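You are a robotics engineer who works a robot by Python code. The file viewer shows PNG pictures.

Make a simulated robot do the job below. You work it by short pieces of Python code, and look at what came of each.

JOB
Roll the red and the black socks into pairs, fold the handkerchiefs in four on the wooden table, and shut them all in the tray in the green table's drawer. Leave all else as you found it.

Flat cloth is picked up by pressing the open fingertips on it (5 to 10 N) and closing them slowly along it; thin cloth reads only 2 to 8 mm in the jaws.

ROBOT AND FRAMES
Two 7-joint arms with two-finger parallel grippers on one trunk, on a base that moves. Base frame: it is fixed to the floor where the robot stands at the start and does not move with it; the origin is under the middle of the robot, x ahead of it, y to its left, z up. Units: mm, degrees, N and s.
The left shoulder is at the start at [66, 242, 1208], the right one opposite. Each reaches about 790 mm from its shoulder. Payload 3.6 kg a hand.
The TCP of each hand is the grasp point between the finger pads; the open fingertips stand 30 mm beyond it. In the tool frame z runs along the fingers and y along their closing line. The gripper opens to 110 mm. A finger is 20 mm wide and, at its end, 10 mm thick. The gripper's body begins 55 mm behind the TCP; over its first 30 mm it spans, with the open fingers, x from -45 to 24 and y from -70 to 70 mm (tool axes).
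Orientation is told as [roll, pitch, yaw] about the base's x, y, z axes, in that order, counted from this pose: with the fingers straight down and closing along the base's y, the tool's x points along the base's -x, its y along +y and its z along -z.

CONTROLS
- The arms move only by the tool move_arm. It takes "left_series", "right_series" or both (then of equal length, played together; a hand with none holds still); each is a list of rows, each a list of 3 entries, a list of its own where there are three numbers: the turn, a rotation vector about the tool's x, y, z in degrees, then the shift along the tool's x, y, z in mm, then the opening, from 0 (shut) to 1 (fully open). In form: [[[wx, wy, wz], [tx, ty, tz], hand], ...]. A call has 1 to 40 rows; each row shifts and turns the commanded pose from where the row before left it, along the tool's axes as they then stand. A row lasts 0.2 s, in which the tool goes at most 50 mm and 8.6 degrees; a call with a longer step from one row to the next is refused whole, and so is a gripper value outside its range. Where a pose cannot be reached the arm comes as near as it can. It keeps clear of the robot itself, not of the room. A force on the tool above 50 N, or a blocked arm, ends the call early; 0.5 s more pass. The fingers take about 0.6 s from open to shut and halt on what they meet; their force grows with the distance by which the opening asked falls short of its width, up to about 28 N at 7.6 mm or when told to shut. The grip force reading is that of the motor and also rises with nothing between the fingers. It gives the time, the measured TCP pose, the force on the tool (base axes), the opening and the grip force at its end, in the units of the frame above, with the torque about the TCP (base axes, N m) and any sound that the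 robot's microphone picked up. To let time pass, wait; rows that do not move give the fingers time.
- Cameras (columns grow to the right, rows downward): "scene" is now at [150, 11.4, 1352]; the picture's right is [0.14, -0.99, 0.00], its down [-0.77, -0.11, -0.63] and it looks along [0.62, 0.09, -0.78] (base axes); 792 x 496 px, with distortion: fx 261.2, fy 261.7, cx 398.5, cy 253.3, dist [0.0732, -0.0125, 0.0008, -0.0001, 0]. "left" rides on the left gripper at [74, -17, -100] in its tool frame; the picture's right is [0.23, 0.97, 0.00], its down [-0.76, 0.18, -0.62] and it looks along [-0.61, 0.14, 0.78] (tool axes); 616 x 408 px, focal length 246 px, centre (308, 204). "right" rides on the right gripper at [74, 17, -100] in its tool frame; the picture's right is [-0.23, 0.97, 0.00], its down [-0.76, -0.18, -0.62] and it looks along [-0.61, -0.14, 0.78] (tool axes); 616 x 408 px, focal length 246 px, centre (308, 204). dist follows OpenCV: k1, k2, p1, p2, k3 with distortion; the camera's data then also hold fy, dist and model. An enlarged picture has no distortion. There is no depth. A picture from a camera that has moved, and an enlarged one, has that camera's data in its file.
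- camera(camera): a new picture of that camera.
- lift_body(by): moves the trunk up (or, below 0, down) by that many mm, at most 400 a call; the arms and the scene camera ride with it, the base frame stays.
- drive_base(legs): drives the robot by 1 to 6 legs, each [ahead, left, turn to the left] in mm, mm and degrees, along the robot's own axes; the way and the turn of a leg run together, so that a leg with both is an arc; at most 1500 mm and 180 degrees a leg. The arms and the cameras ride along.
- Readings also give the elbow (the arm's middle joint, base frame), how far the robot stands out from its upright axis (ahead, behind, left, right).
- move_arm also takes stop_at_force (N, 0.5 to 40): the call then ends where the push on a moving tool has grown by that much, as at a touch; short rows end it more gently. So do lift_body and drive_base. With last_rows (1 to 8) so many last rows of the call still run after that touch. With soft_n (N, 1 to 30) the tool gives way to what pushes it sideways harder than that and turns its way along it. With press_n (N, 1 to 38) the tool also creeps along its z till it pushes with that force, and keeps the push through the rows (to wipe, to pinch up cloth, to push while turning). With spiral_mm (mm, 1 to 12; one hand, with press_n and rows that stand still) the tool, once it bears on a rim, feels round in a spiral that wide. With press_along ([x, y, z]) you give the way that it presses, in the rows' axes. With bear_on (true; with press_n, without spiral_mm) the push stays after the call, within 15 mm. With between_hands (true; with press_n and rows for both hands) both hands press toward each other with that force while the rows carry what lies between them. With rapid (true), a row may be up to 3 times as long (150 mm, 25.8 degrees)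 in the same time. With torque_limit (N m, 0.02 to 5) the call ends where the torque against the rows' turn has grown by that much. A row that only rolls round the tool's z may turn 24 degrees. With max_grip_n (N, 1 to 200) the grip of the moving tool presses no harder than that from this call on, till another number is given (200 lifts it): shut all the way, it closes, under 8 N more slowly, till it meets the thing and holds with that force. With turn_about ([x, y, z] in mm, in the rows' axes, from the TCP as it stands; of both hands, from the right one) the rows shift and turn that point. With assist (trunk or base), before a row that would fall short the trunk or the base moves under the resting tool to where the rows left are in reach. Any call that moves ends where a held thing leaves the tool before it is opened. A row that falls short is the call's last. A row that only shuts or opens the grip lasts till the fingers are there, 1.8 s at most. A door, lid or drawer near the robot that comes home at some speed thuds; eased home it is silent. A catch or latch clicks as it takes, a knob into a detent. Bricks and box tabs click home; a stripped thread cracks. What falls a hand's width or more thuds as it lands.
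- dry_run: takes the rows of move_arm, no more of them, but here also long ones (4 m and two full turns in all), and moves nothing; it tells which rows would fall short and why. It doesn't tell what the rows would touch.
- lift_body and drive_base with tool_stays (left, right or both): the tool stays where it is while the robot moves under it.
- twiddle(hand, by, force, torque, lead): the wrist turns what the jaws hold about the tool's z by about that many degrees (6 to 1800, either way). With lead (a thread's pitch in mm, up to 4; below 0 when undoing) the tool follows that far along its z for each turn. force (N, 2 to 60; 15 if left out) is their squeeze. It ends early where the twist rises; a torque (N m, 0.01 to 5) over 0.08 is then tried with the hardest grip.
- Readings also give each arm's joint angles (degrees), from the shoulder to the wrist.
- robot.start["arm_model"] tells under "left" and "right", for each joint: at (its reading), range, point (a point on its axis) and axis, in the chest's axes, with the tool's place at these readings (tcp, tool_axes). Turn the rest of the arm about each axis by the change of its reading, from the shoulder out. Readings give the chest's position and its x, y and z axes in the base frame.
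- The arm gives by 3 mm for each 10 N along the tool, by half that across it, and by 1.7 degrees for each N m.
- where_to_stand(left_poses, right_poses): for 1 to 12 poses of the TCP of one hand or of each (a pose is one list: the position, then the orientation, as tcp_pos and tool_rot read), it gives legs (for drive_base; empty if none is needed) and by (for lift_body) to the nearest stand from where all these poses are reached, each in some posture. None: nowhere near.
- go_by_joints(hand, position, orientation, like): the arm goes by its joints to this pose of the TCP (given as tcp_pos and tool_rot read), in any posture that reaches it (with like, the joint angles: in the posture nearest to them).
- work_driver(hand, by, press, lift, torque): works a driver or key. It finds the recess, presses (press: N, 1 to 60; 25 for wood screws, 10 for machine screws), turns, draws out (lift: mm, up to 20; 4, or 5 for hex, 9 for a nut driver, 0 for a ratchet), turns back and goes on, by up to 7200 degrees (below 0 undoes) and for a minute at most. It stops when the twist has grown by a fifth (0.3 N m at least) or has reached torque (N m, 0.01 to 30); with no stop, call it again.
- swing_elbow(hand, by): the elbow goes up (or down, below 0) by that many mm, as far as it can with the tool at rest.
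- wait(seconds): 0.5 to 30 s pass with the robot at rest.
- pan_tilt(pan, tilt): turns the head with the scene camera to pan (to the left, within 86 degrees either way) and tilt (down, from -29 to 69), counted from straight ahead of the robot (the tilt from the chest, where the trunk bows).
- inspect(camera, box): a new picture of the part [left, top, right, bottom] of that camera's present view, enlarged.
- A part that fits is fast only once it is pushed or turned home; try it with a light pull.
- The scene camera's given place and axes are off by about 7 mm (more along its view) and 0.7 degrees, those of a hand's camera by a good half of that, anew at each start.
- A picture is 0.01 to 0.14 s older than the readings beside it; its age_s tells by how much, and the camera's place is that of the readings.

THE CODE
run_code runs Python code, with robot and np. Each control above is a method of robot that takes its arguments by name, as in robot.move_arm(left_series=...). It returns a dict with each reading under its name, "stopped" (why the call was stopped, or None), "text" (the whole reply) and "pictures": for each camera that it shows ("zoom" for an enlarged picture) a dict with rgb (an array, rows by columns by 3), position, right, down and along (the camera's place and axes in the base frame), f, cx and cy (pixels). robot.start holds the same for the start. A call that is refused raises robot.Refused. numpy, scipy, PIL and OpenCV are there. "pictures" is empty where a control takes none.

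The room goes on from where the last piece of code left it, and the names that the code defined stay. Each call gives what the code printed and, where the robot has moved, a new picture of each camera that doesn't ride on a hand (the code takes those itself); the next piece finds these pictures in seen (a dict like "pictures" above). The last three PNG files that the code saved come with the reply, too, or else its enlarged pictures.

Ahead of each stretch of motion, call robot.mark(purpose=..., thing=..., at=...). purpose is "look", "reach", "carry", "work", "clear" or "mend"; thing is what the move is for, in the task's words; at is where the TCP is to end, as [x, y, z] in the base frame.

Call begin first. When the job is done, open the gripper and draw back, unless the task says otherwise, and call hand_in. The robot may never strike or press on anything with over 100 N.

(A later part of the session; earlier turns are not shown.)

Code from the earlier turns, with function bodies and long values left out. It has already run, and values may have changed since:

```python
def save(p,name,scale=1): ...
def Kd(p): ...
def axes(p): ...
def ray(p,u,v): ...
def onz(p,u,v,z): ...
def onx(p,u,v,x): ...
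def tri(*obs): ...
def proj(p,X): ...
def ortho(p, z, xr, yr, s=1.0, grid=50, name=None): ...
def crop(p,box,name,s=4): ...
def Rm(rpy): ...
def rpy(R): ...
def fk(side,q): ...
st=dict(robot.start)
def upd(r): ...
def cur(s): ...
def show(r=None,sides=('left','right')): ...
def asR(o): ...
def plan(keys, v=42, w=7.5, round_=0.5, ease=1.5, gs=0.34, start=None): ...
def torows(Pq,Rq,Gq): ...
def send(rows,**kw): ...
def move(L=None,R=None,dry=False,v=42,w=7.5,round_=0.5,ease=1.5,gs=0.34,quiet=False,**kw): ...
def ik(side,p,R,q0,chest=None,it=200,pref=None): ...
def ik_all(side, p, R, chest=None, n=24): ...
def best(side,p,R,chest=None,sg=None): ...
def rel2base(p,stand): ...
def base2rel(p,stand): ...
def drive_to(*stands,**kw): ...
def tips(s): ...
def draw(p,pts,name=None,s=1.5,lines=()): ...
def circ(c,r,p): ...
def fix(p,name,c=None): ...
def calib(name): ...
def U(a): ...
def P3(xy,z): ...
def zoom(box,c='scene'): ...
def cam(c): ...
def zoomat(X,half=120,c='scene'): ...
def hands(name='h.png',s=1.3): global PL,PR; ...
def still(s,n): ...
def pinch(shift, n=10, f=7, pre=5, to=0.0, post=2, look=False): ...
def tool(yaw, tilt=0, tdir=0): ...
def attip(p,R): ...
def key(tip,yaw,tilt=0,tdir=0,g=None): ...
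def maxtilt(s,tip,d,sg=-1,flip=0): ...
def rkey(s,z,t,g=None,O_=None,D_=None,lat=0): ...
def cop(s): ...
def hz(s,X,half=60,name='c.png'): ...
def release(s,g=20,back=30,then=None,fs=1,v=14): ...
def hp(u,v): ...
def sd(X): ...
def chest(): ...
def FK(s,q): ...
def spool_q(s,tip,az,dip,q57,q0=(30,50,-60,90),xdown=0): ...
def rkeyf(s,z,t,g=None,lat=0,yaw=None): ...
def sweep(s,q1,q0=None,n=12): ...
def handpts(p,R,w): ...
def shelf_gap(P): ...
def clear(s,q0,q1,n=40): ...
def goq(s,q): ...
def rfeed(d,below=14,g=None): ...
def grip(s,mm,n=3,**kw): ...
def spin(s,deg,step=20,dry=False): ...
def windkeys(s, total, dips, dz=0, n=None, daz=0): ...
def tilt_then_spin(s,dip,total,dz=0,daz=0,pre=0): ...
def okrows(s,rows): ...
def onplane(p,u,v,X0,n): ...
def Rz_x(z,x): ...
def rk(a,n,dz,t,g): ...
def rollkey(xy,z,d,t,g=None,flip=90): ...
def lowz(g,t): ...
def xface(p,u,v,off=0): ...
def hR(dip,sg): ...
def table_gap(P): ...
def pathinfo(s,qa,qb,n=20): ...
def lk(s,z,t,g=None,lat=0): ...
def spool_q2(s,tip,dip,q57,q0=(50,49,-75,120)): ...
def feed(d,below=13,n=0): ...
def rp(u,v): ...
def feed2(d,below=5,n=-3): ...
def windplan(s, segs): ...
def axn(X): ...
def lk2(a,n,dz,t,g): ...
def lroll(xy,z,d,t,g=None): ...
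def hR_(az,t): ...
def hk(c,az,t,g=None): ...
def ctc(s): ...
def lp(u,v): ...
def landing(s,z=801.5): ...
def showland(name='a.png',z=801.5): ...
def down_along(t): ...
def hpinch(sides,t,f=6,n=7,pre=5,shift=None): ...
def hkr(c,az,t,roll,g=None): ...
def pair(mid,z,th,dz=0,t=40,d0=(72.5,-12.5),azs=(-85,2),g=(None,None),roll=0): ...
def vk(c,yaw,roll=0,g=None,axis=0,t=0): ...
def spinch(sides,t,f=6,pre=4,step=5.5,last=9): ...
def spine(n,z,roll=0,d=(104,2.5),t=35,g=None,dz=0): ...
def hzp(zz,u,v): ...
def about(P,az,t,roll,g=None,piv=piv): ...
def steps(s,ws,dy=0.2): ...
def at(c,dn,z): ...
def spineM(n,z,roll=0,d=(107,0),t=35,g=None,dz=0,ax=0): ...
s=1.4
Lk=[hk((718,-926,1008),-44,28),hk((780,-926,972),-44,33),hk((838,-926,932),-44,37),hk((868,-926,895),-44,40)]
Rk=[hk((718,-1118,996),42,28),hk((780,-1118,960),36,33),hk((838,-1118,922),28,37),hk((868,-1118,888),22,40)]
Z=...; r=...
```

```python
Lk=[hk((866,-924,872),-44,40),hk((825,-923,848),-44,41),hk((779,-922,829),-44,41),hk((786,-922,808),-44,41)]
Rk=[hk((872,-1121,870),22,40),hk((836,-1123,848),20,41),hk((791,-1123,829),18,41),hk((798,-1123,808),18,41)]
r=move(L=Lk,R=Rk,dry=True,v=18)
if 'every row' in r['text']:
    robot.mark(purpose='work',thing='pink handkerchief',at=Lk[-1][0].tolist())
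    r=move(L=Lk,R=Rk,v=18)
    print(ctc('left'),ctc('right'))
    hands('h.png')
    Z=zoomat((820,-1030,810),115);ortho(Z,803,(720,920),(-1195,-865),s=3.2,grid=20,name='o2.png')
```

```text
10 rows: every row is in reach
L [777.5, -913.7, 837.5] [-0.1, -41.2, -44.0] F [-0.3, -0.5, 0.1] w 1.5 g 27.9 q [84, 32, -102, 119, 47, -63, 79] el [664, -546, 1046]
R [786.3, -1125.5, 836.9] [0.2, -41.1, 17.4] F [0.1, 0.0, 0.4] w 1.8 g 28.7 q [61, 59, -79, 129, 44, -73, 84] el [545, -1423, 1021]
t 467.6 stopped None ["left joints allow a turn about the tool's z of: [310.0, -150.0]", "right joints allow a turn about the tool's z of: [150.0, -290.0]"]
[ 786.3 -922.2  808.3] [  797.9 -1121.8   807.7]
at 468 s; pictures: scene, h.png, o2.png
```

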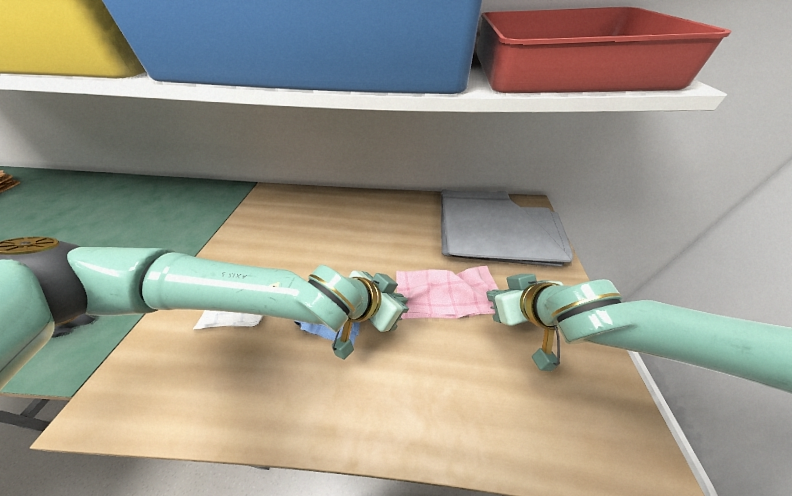

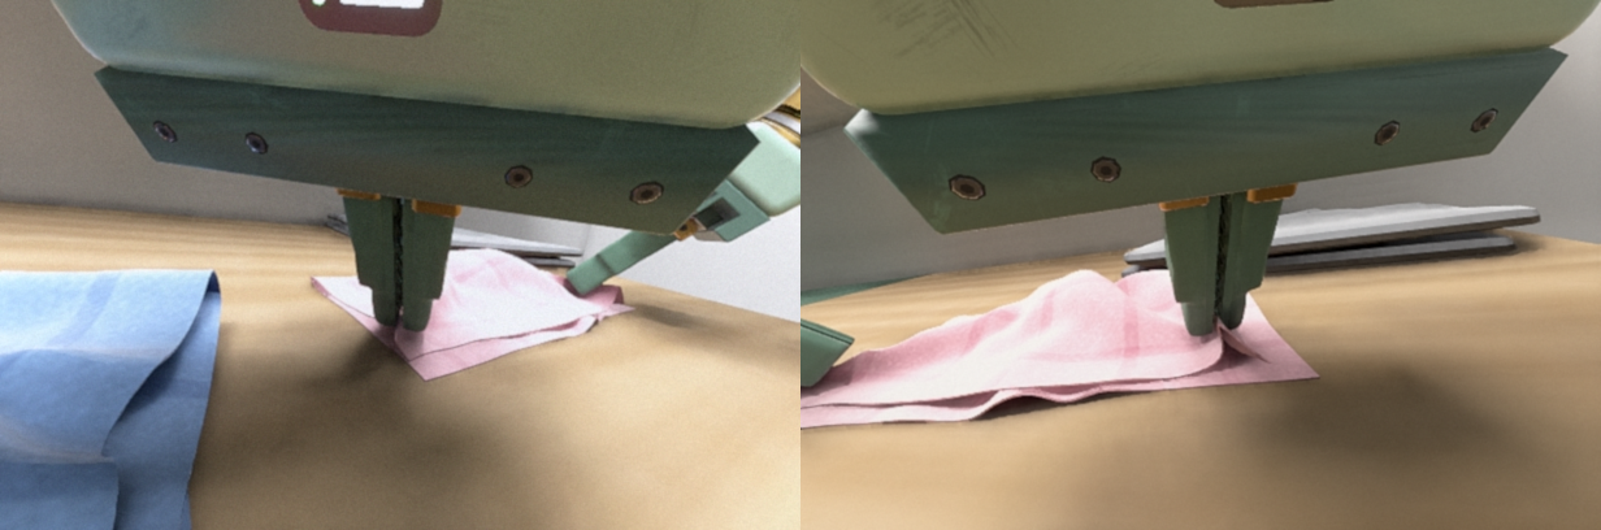

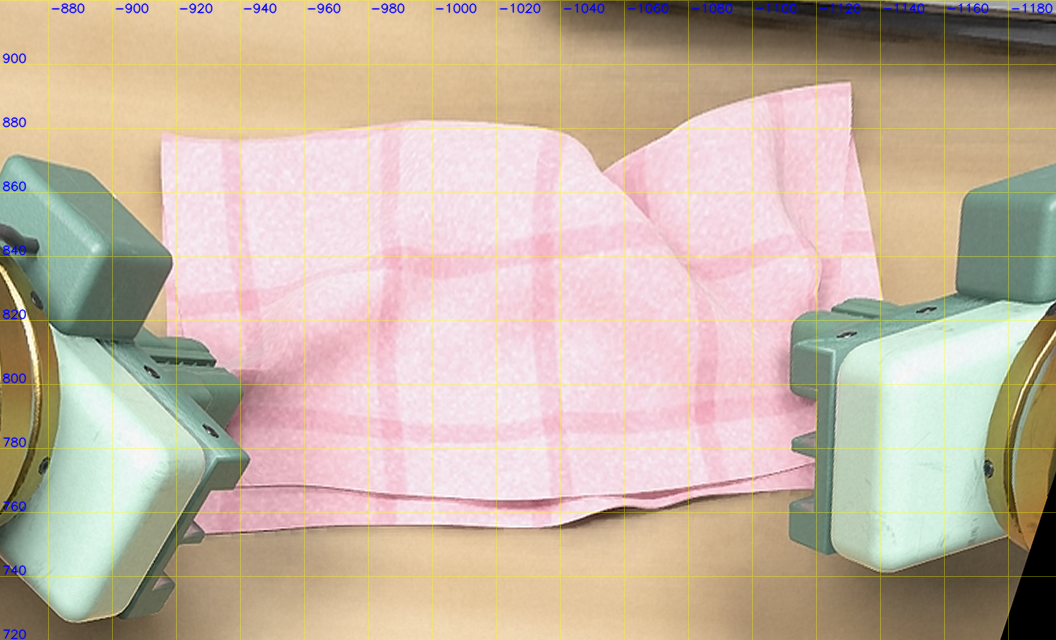

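```python
Lk=[hk((815,-922,850),-44,41),hk((858,-923,872),-44,40),hk((835,-922,842),-44,41),hk((791,-921,826),-44,41),hk((794,-921,808),-44,41)]
Rk=[hk((827,-1124,850),18,41),hk((872,-1125,872),18,40),hk((850,-1125,842),18,41),hk((807,-1125,826),18,41),hk((810,-1125,808),18,41)]
r=move(L=Lk,R=Rk,dry=True,v=22)
if 'every row' in r['text']:
    robot.mark(purpose='mend',thing='pink handkerchief',at=Lk[-1][0].tolist())
    r=move(L=Lk,R=Rk,v=22,round_=0.35)
    print(ctc('left'),ctc('right'))
    hands('h.png')
    Z=zoomat((820,-1030,810),115);ortho(Z,803,(720,920),(-1195,-865),s=3.2,grid=20,name='o2.png')
```

```text
11 rows: every row is in reach
L [784.9, -912.8, 837.5] [0.1, -40.6, -44.1] F [-0.4, -0.8, -0.2] w 1.5 g 28.3 q [84, 32, -102, 117, 49, -62, 77] el [665, -547, 1049]
R [798.8, -1128.7, 837.3] [-0.3, -40.6, 18.5] F [0.0, 0.2, 0.0] w 1.8 g 28.3 q [63, 58, -79, 127, 46, -71, 80] el [549, -1422, 1024]
t 470.3 stopped None ["left joints allow a turn about the tool's z of: [300.0, -150.0]", "right joints allow a turn about the tool's z of: [150.0, -290.0]"]
[ 793.5 -921.1  808.2] [  810.2 -1125.1   808. ]
at 470 s; pictures: scene, h.png, o2.png
```

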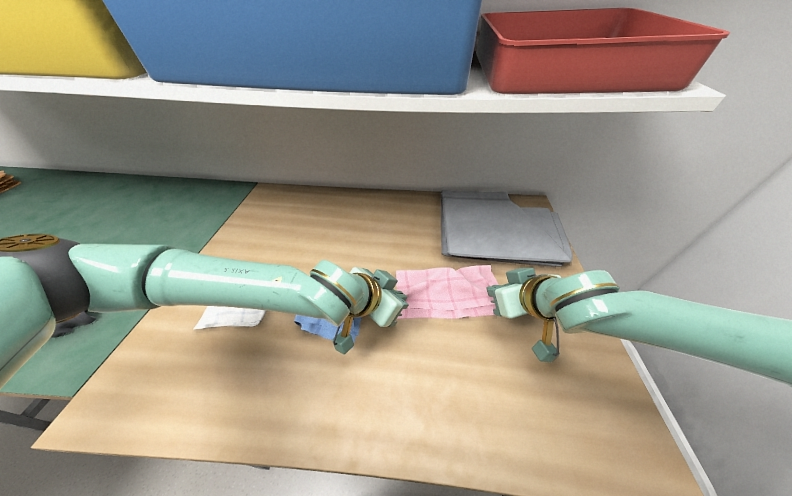

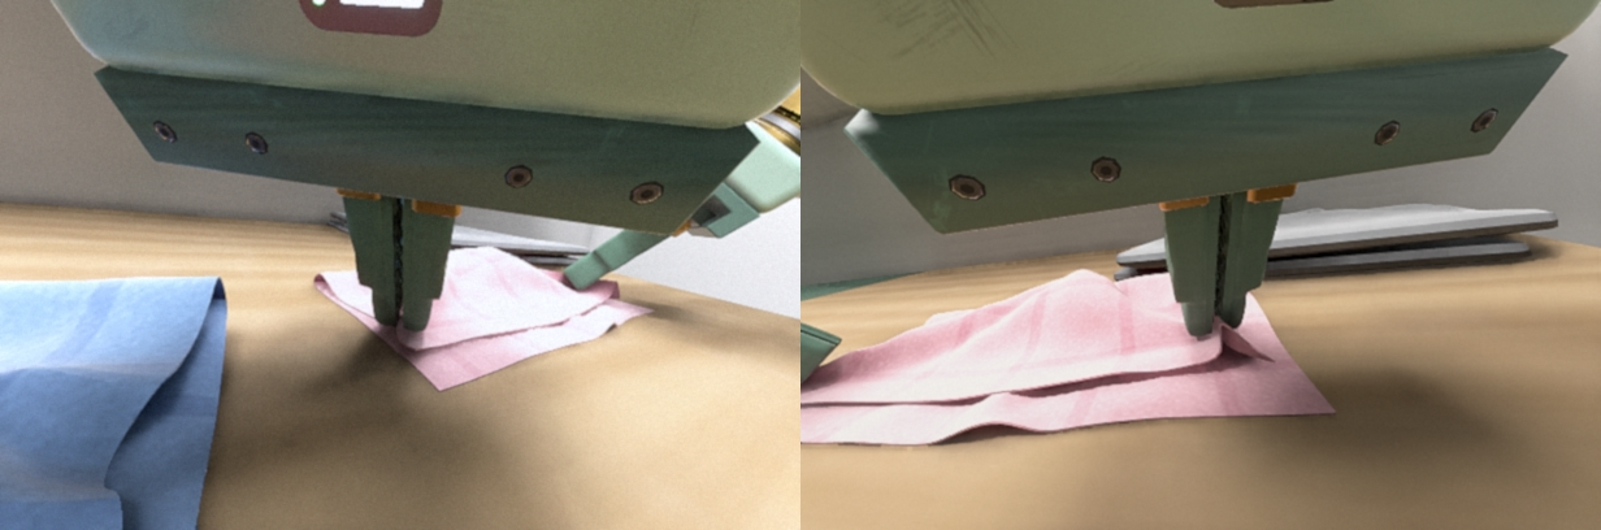

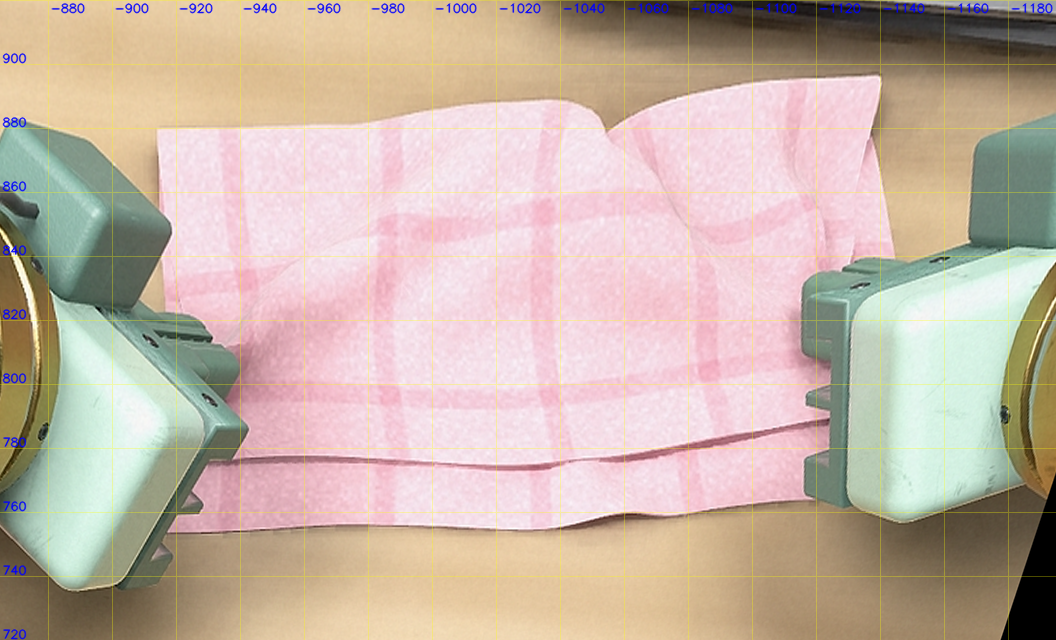

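```python
robot.mark(purpose='clear',thing='pink handkerchief',at=hk((785,-921,838),-44,40)[0].tolist())
r=move(L=[hk((786,-921,807),-44,41)],R=[hk((802,-1126,807),18,41)],v=8,quiet=True)
r=send({s:[[[0,0,0],[0,0,0],24/110]] for s in('left','right')})
Lk=[hk((781,-919,838),-42,40,28),hk((760,-985,842),-16,37,32),hkr((758,-1037,820),0,35,0,32)]
Rk=[hk((800,-1126,842),17,38,28),vk((855,-1075,865),6,0,32,t=12),vk((872,-1039,846),0,0,32)]
r=move(L=Lk,R=Rk,dry=True,v=30)
if 'every row' in r['text']:
    robot.mark(purpose='reach',thing='pink handkerchief',at=Lk[-1][0].tolist())
    r=move(L=Lk,R=Rk,v=30,round_=0.4)
    hands('h.png')
    Zl=zoomat((768,-1037,803),45,'left');ortho(Zl,802,(735,815),(-1095,-980),s=7,grid=10,name='o.png')
    Zr=zoomat((870,-1039,812),60,'right');ortho(Zr,812,(820,910),(-1105,-970),s=6,grid=10,name='o2.png')
```

```text
9 rows: every row is in reach
L [749.1, -1037.1, 850.2] [-0.1, -35.1, 0.3] F [-0.1, -0.6, 0.0] w 31.8 g 0.1 q [83, -7, -98, 96, 77, -118, 145] el [688, -753, 1035]
R [872.0, -1038.9, 876.4] [0.1, 0.1, 0.1] F [0.4, -0.1, 0.1] w 30.8 g 0.1 q [88, 22, -82, 80, 113, -110, 92] el [690, -1264, 1070]
t 474.5 stopped None ["left joints allow a turn about the tool's z of: [320.0, -60.0]", "right joints allow a turn about the tool's z of: [110.0, -280.0]"]
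at 474 s; pictures: scene, h.png, o.png, o2.png
```

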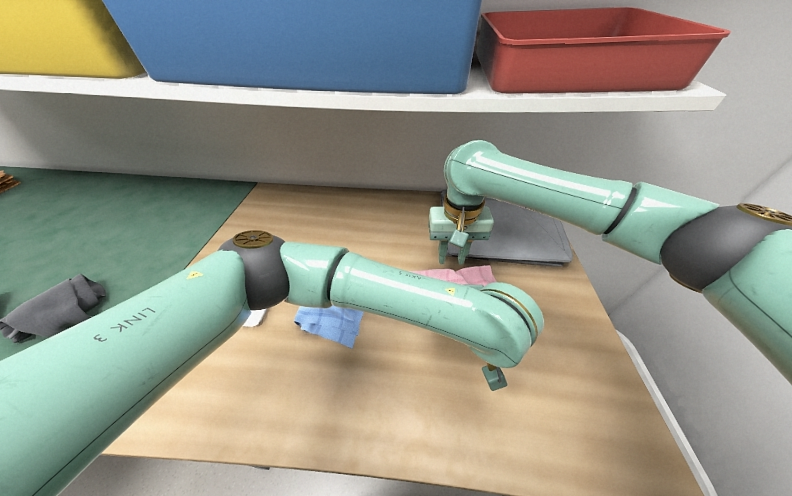

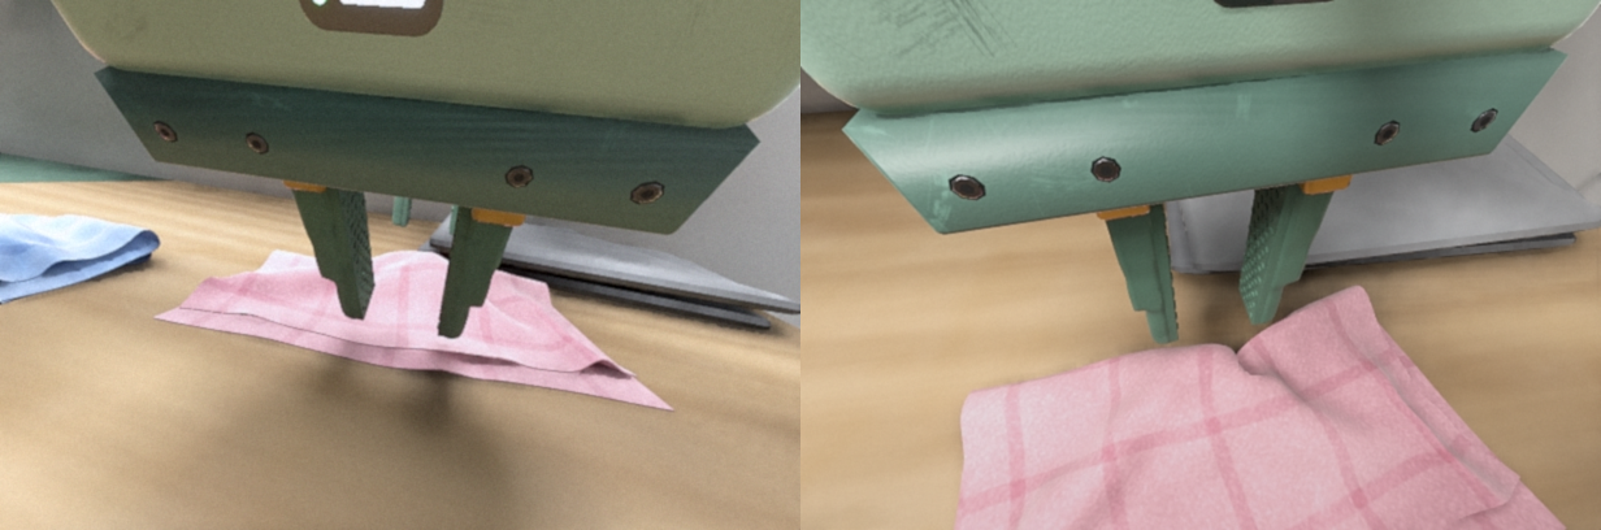

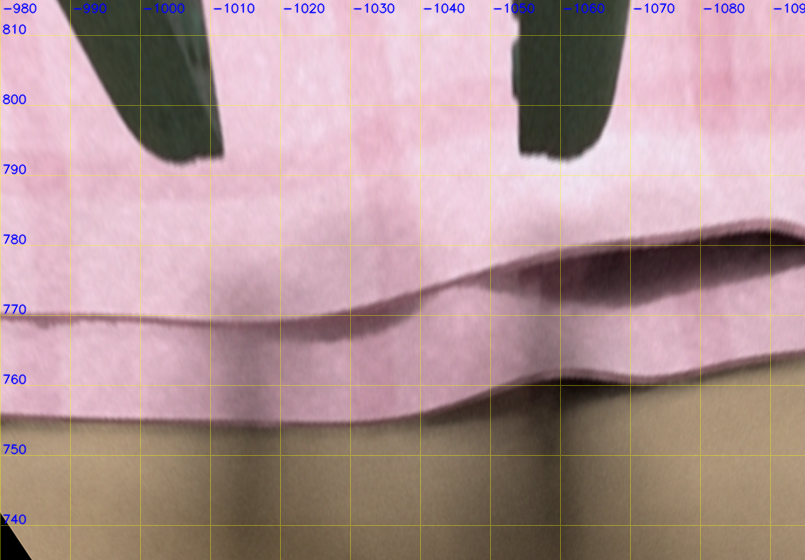

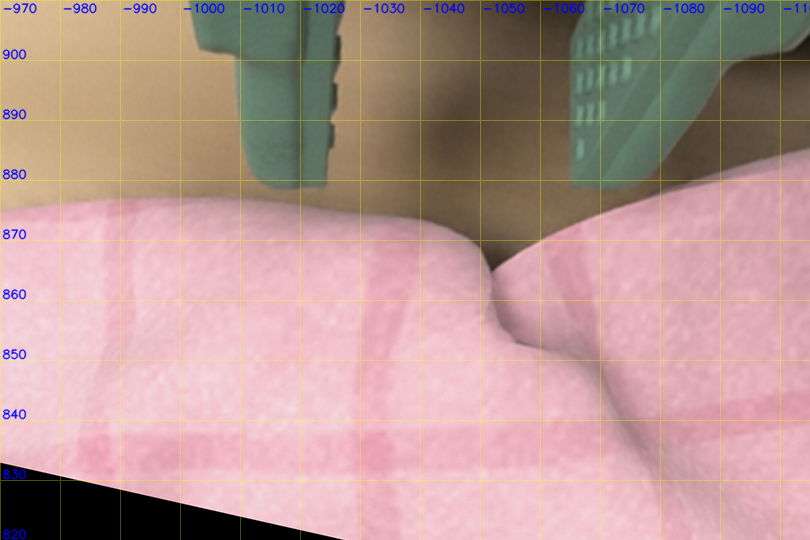

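```python
r=move(R=[vk((861,-1035,835),0,0,34),vk((860,-1035,808),0,0,34)],L=[hkr((763,-1037,814),3,35,0,32),hkr((764.5,-1037,803.5),4,35,0,32)],v=12)
Zr=hz('right',(860,-1035,808),45,'r0.png')
r=send({s:still(s,4)+steps(s,[29,25,21,17,13,9,5,0,0,0]) for s in('left','right')},press_n=7,press_along=down_along(18));show(r)
print(ctc('left'),cur('right')[0])
Zl=hz('left',(764,-1037,803),30,'l.png');Zr=hz('right',(860,-1035,803),45,'r.png')
```

```text
L [755.6, -1037.3, 833.5] [0.1, -34.9, 3.9] F [0.0, -0.6, 0.1] w 31.8 g 0.1 q [81, -8, -99, 92, 76, -117, 146] el [684, -760, 1027]
R [860.1, -1035.1, 838.0] [0.0, 0.1, 0.1] F [0.4, 0.0, 0.3] w 33.8 g 0.1 q [83, 23, -83, 82, 108, -106, 92] el [684, -1265, 1048]
t 476.1 stopped None ["left joints allow a turn about the tool's z of: [320.0, -60.0]", "right joints allow a turn about the tool's z of: [80.0, -270.0]"]
L [756.2, -1037.2, 832.0] [-0.4, -35.2, 3.8] F [0.7, -1.0, 7.6] w 3.2 g 5.8 q [81, -8, -100, 92, 74, -116, 145] el [683, -758, 1025]
R [857.2, -1034.2, 833.6] [-0.1, 0.1, 0.0] F [-0.6, 1.4, 7.4] w 2.2 g 28.0 q [83, 22, -83, 82, 107, -106, 92] el [683, -1264, 1045]
t 484.0 stopped None ["left joints allow a turn about the tool's z of: [320.0, -60.0]", "right joints allow a turn about the tool's z of: [80.0, -270.0]"]
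[  765.3 -1036.8   801.7] [  857.2 -1034.2   833.6]
at 484 s; pictures: scene, r0.png, l.png, r.png
```

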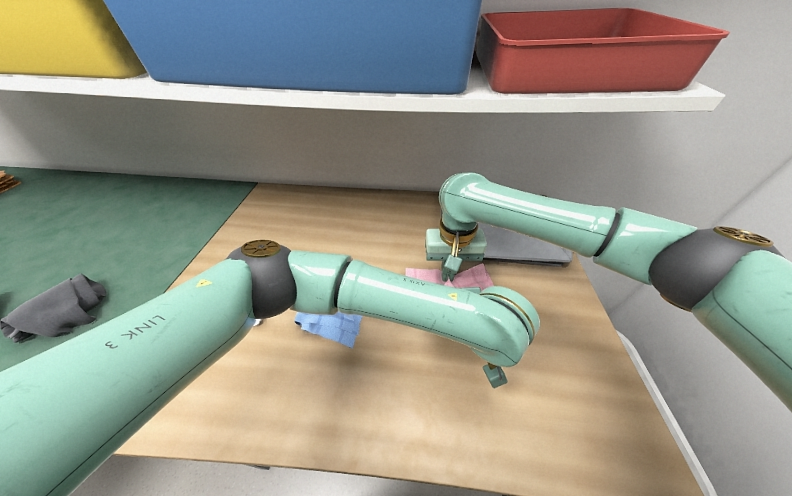

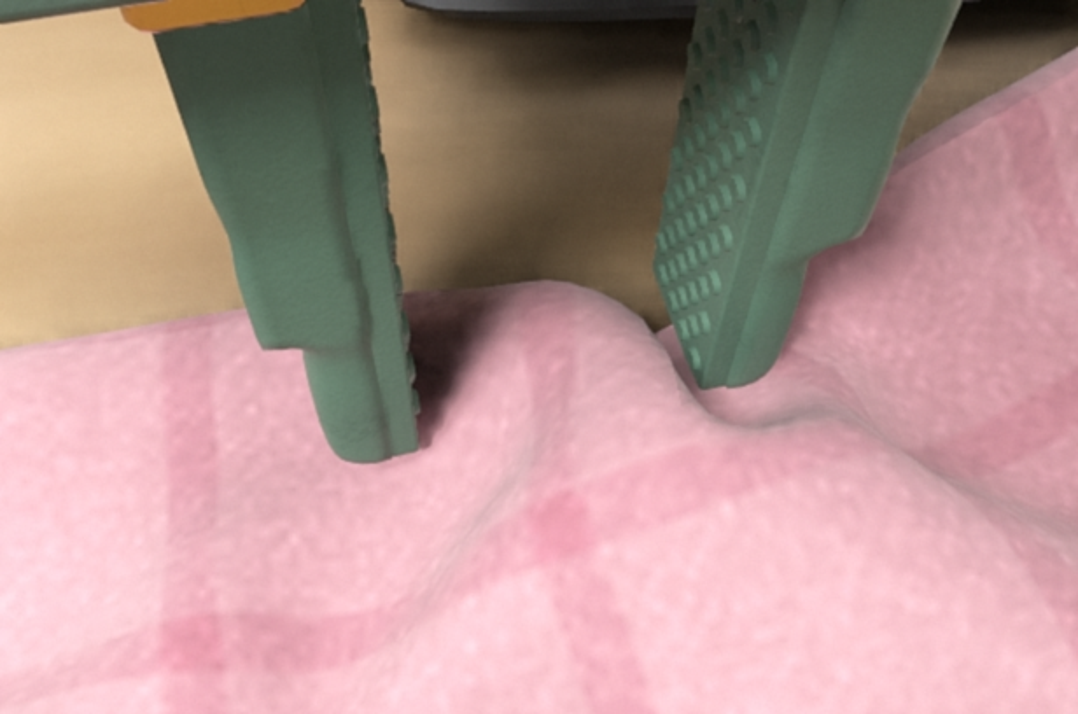

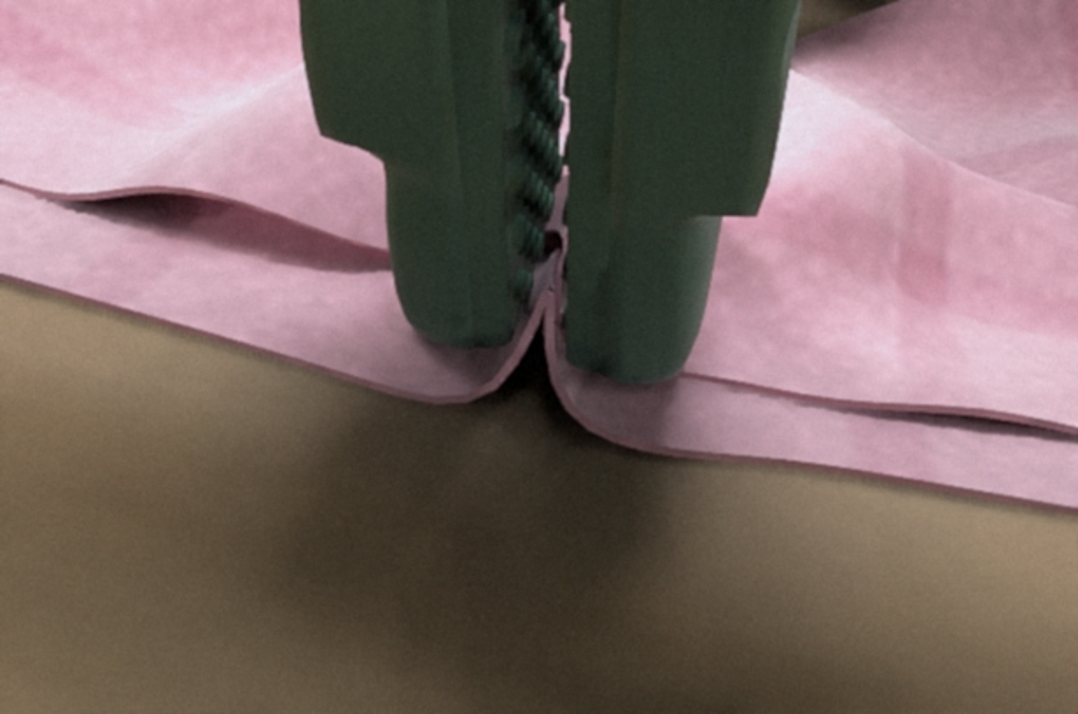

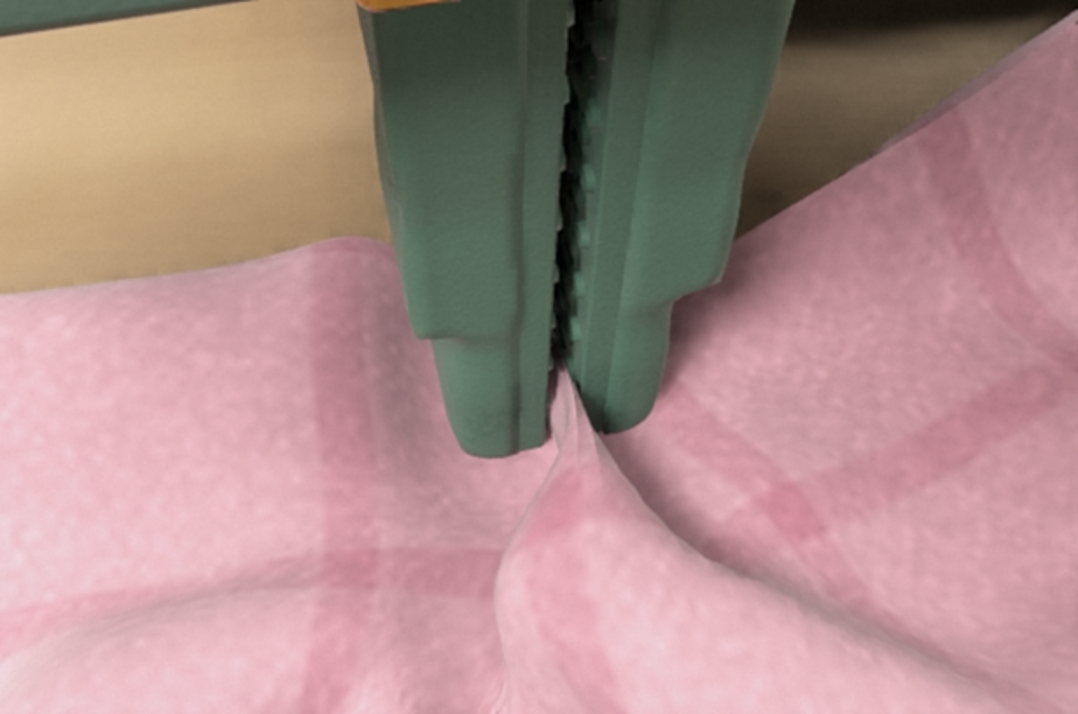

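```python
r=send({'left':[[[0,0,0],[0,0,0],8/110]]});r=send({'left':[[[0,0,0],[0,0,0],0]]});show(r,('left',))
D=(100,1)
ks=[spineM((758,-1040),828,d=(96,2)),spineM((728,-1062),880,d=D),spineM((708,-1086),935,d=D)]
ks2=[spineM((708,-1079),928,-18,d=D),spineM((709,-1051),900,-33,d=D),spineM((712,-993),865,-34,d=D),spineM((716,-950),828,-34,d=D),spineM((717,-936),811,-34,d=D)]
Lk,Rk=[k[0] for k in ks],[k[1] for k in ks]
rows,poses=plan({'left':Lk,'right':Rk},v=24);W=poses['right'][0]-190*poses['right'][1][:,:,2];print(shelf_gap(W)-55)
r=move(L=Lk+[k[0] for k in ks2],R=Rk+[k[1] for k in ks2],dry=True,v=24)
if 'every row' in r['text'] and st['left_width']>1 and st['left_grasp_force']>10:
    robot.mark(purpose='work',thing='pink handkerchief',at=Lk[-1][0].tolist())
    r=move(L=Lk,R=Rk,v=24)
    hands('h.png');Zl=hz('left',(755,-1086,870),75,'l.png')
```

```text
L [756.4, -1037.3, 832.4] [0.0, -35.1, 3.6] F [0.4, -1.0, 2.6] w 2.0 g 20.8 q [81, -8, -100, 92, 75, -116, 145] el [683, -759, 1026]
t 486.1 stopped None ["left joints allow a turn about the tool's z of: [320.0, -60.0]"]
[66.  59.5 44.1 34.2 29.7 29.5 33.5 39.7 41.9]
19 rows: every row is in reach
L [700.3, -1086.9, 962.1] [0.1, -34.9, 0.2] F [0.1, -0.6, -0.4] w 2.0 g 20.3 q [97, -18, -91, 96, 102, -132, 159] el [685, -814, 1117]
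R [807.6, -1086.2, 963.5] [-0.1, -0.2, 0.0] F [0.2, -0.1, -0.1] w 2.2 g 28.0 q [100, 37, -85, 104, 128, -116, 105] el [664, -1337, 1131]
t 488.2 stopped None ["left joints allow a turn about the tool's z of: [340.0, -10.0]", "right joints allow a turn about the tool's z of: [100.0, -300.0]"]
at 489 s; pictures: scene, h.png, l.png
```

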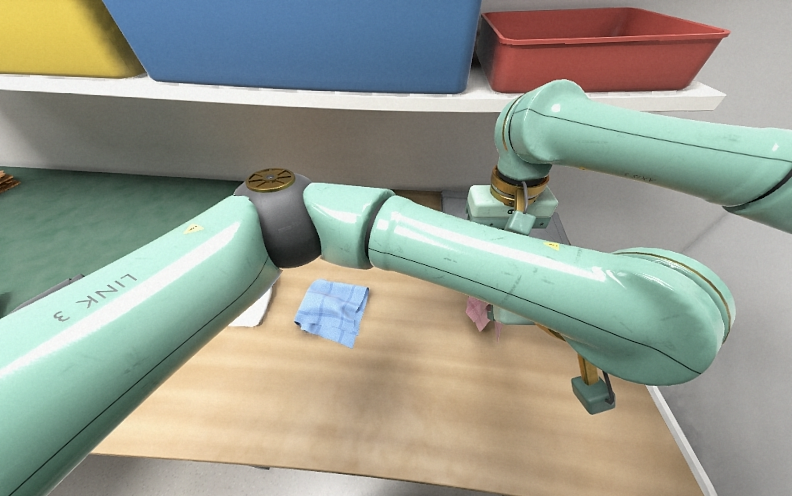

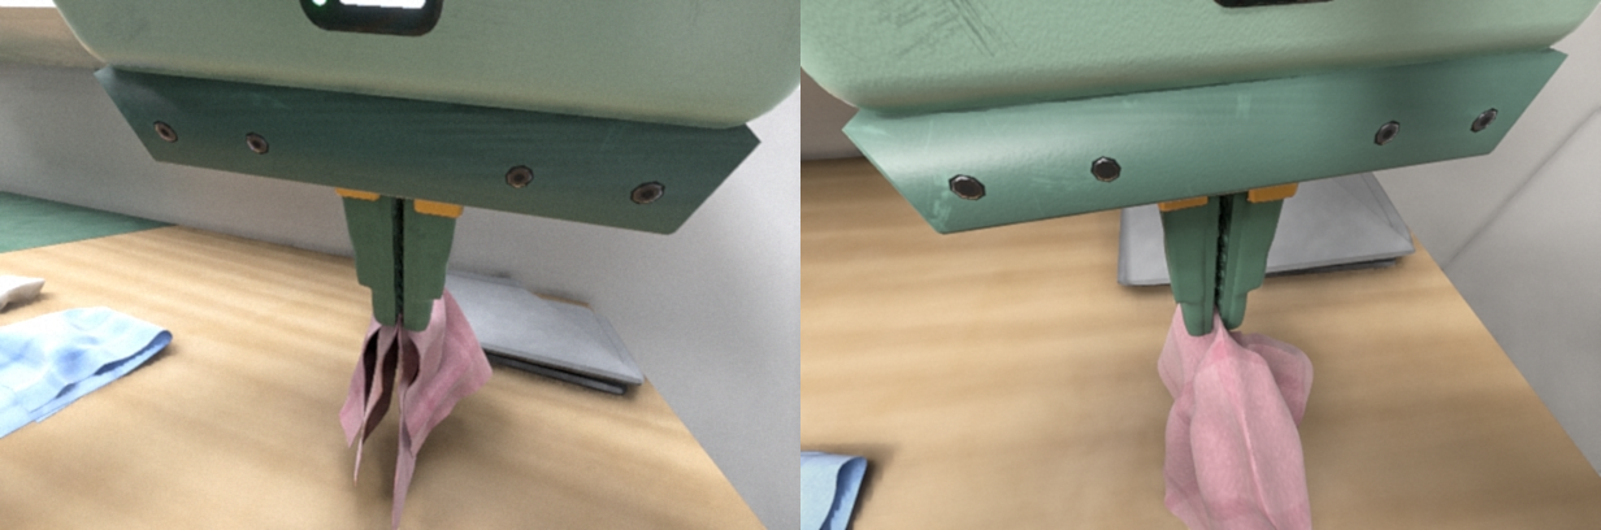

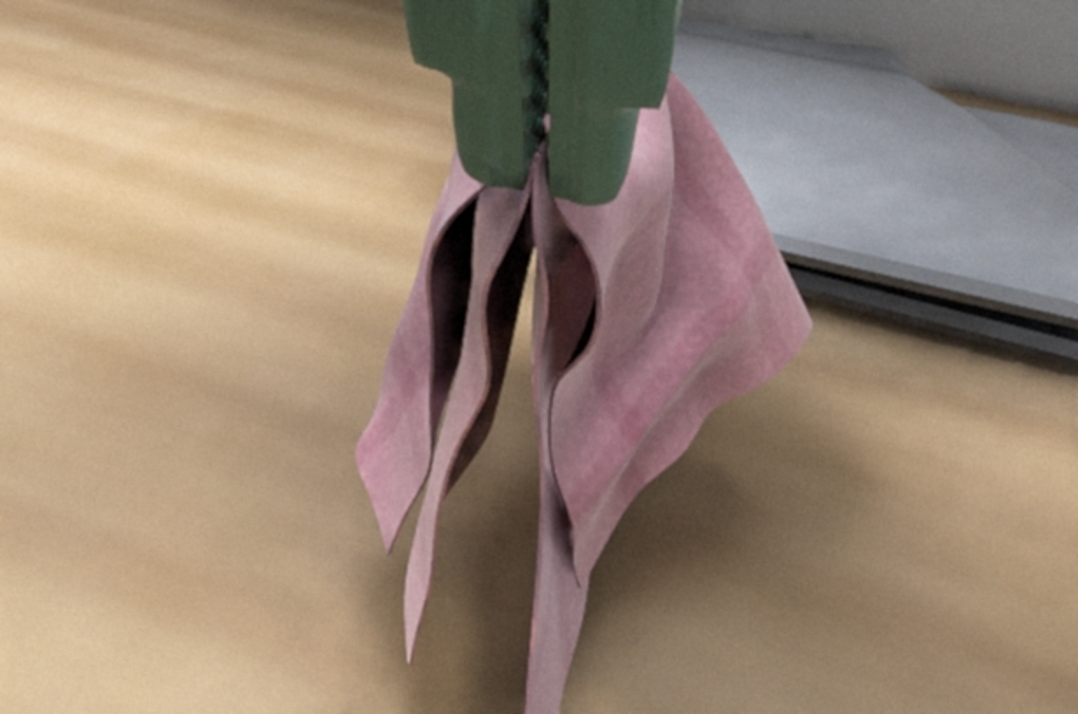

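```python
Lk,Rk=[k[0] for k in ks2],[k[1] for k in ks2]
robot.mark(purpose='work',thing='pink handkerchief',at=Lk[-1][0].tolist())
r=move(L=Lk,R=Rk,v=18)
hands('h.png')
Z=zoomat((770,-995,810),95);save(Z,'z.png',1.4)
```

```text
L [708.4, -919.3, 835.0] [-39.3, -28.6, 21.4] F [-0.1, -0.7, 0.1] w 2.0 g 20.4 q [70, 32, -99, 131, 33, -83, 145] el [635, -546, 986]
R [818.0, -917.2, 839.5] [-33.6, 0.0, -0.3] F [-0.2, 0.0, 0.5] w 2.2 g 28.1 q [92, -17, -108, 49, 128, -131, 115] el [684, -1054, 1082]
t 492.4 stopped None ["left joints allow a turn about the tool's z of: [360.0, -100.0]", "right joints allow a turn about the tool's z of: [70.0, -300.0]"]
at 492 s; pictures: scene, h.png, z.png
```

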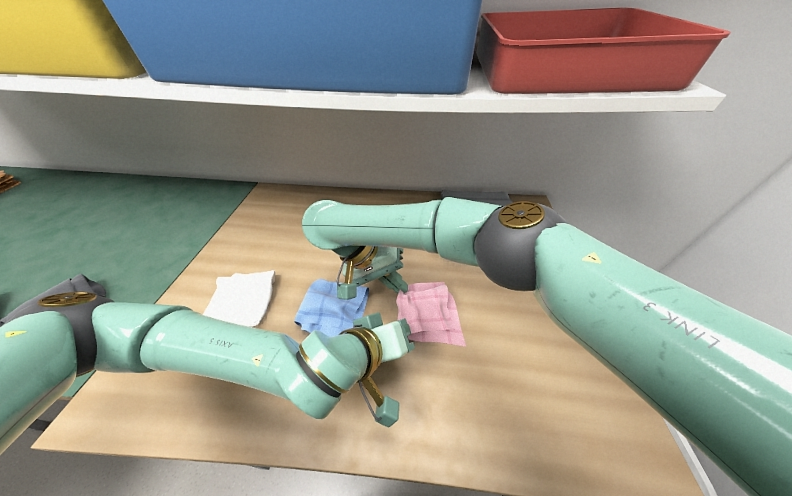

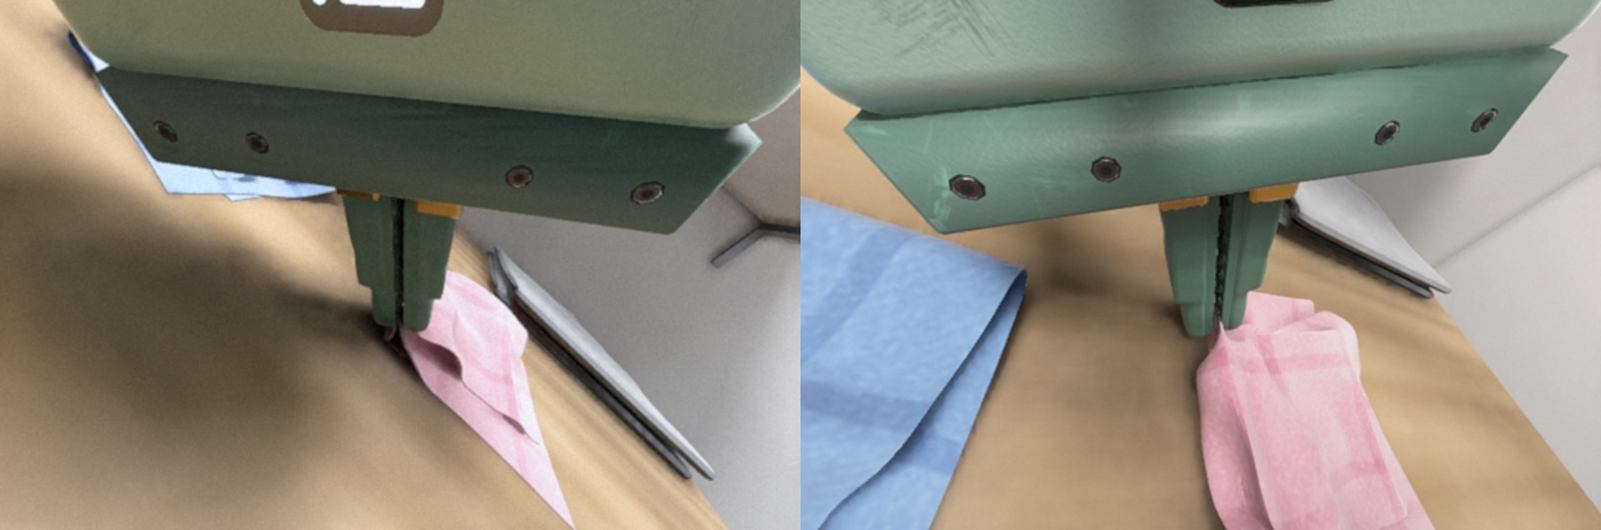

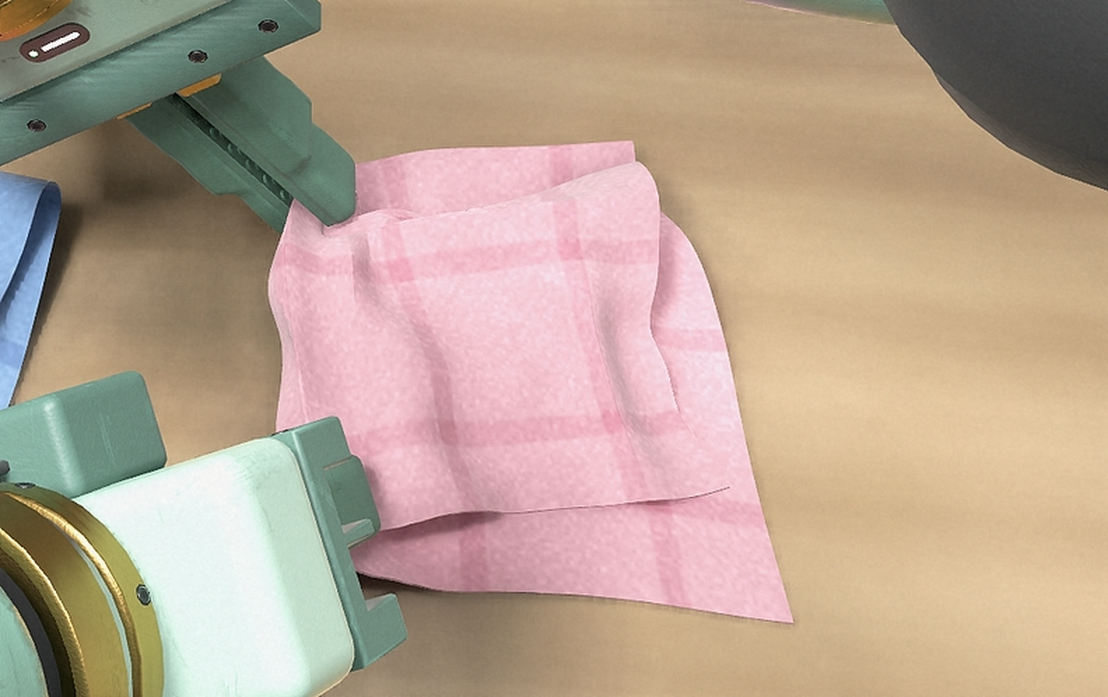

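```python
robot.mark(purpose='clear',thing='pink handkerchief',at=[720,-880,900])
r=send({s:[[[0,0,0],[0,-4,0],9/110],[[0,0,0],[0,-4,0],17/110]] for s in('left','right')})
k1=spineM((716,-919),835,-34,d=D,g=18);k2=spineM((716,-910),872,-24,d=D,g=24)
Lk=[k1[0],k2[0],vk((800,-760,900),-35,0,34,t=15)]
Rk=[k1[1],k2[1],vk((850,-960,885),-15,0,34,t=0)]
r=move(L=Lk,R=Rk,dry=True,v=[16,30,36])
if 'every row' in r['text']:
    r=move(L=Lk,R=Rk,v=[16,30,36],round_=0.4)
    Z=zoomat((770,-995,810),95);save(Z,'z.png',1.4)
    ortho(Z,805,(670,870),(-1100,-900),s=3.5,grid=20,name='o2.png')
    hands('h.png')
```

```text
12 rows: every row is in reach
L [794.1, -756.8, 929.4] [0.0, -14.9, -35.2] F [-0.3, -0.1, -0.3] w 32.5 g 0.1 q [100, 49, -93, 119, 105, -89, 62] el [624, -470, 1131]
R [850.3, -960.0, 915.4] [0.1, 0.0, -15.1] F [0.4, 0.0, 0.2] w 32.2 g 0.1 q [96, 13, -87, 80, 120, -110, 117] el [708, -1213, 1107]
t 496.2 stopped None ["left joints allow a turn about the tool's z of: [240.0, -110.0]", "right joints allow a turn about the tool's z of: [90.0, -310.0]"]
at 496 s; pictures: scene, z.png, o2.png, h.png
```

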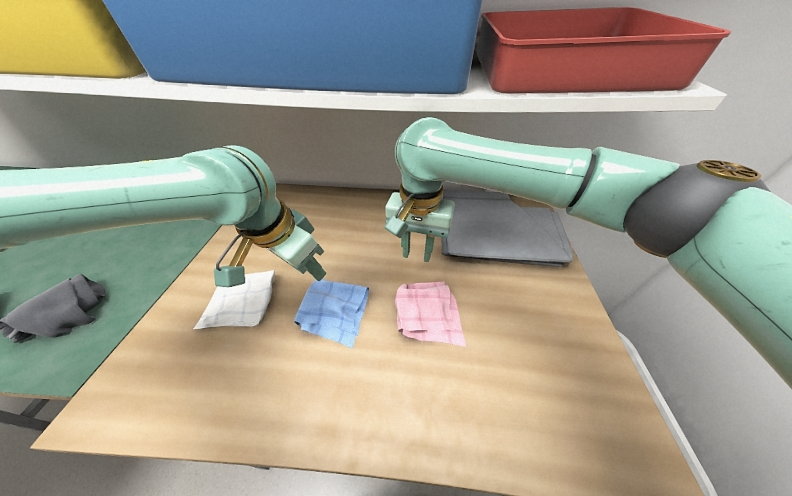

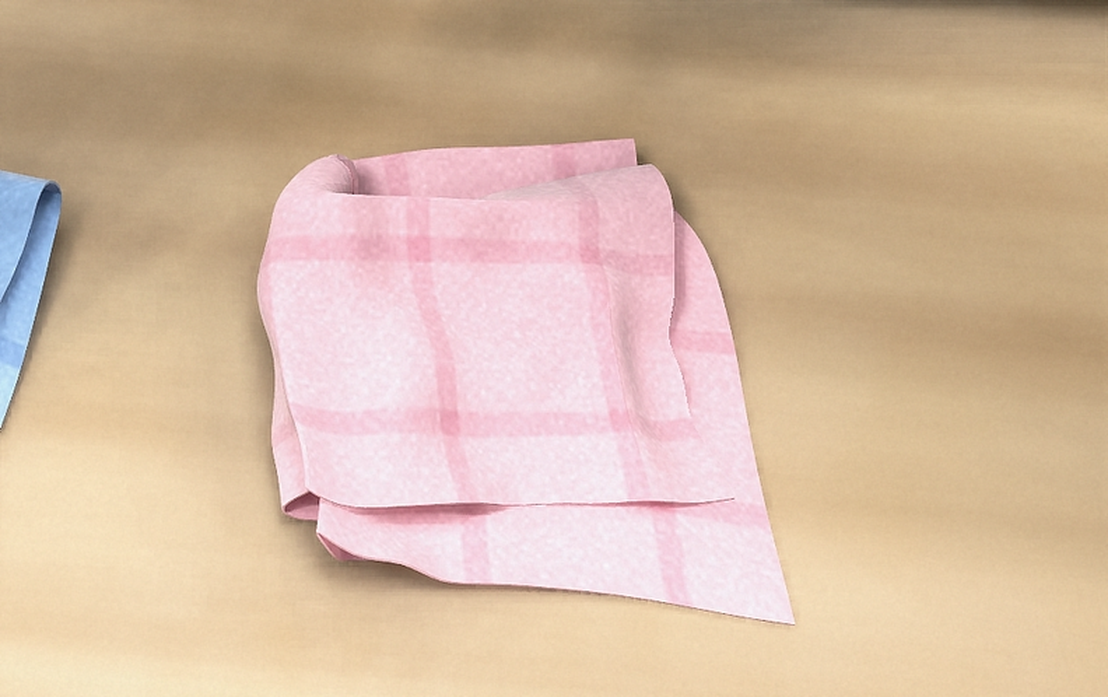

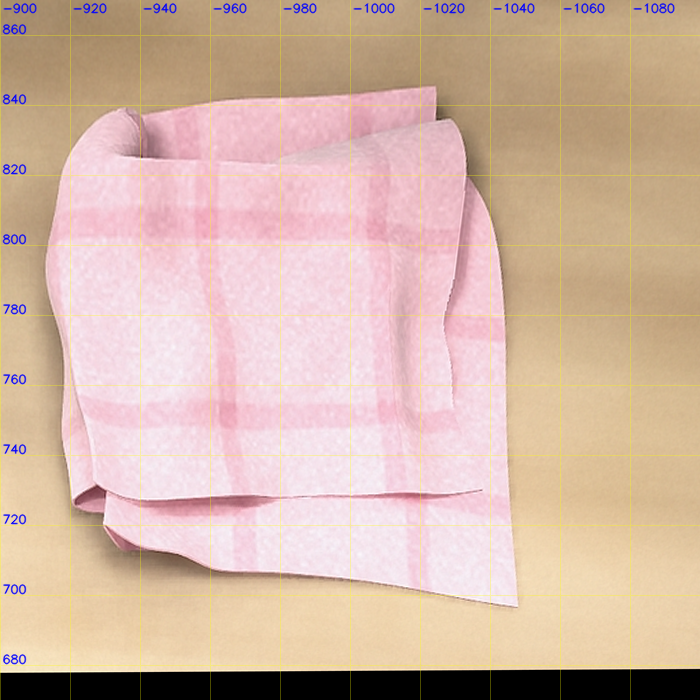

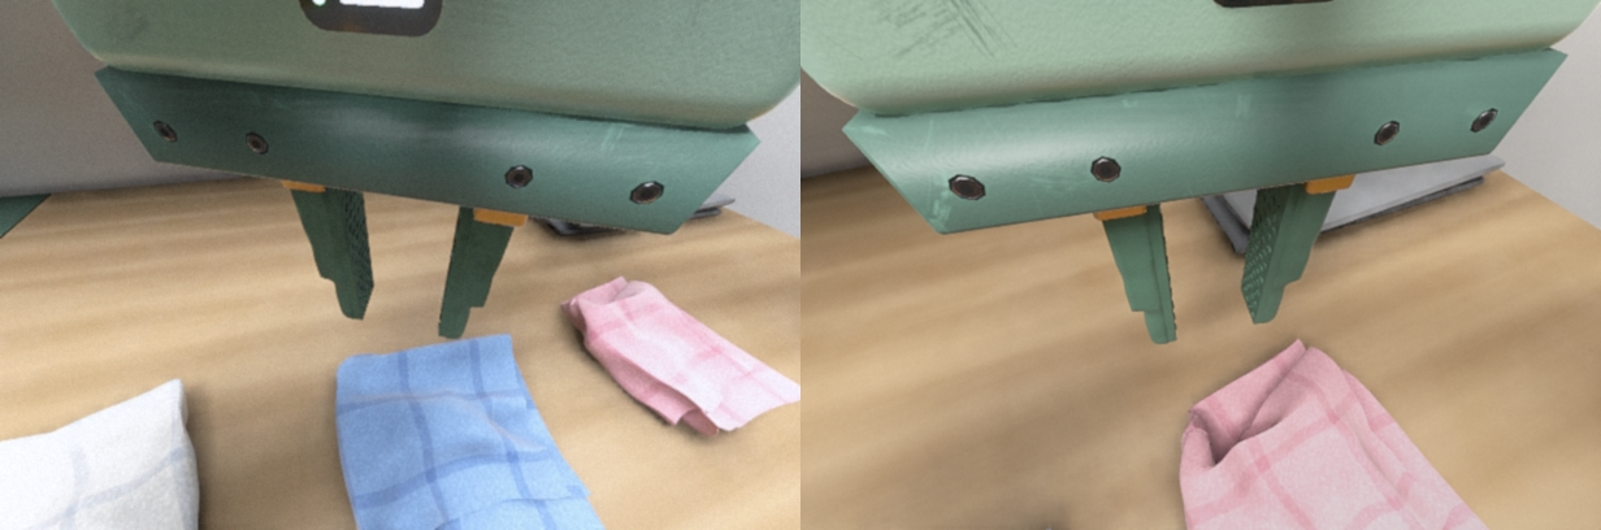

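```python
Zl=hz('left',(815,-760,815),60,'l.png');Zr=hz('right',(812,-950,815),60,'r.png')
Z=zoomat((790,-850,810),130);save(Z,'z.png',1.4)
```

```text
at 496 s; pictures: l.png, r.png, z.png
```

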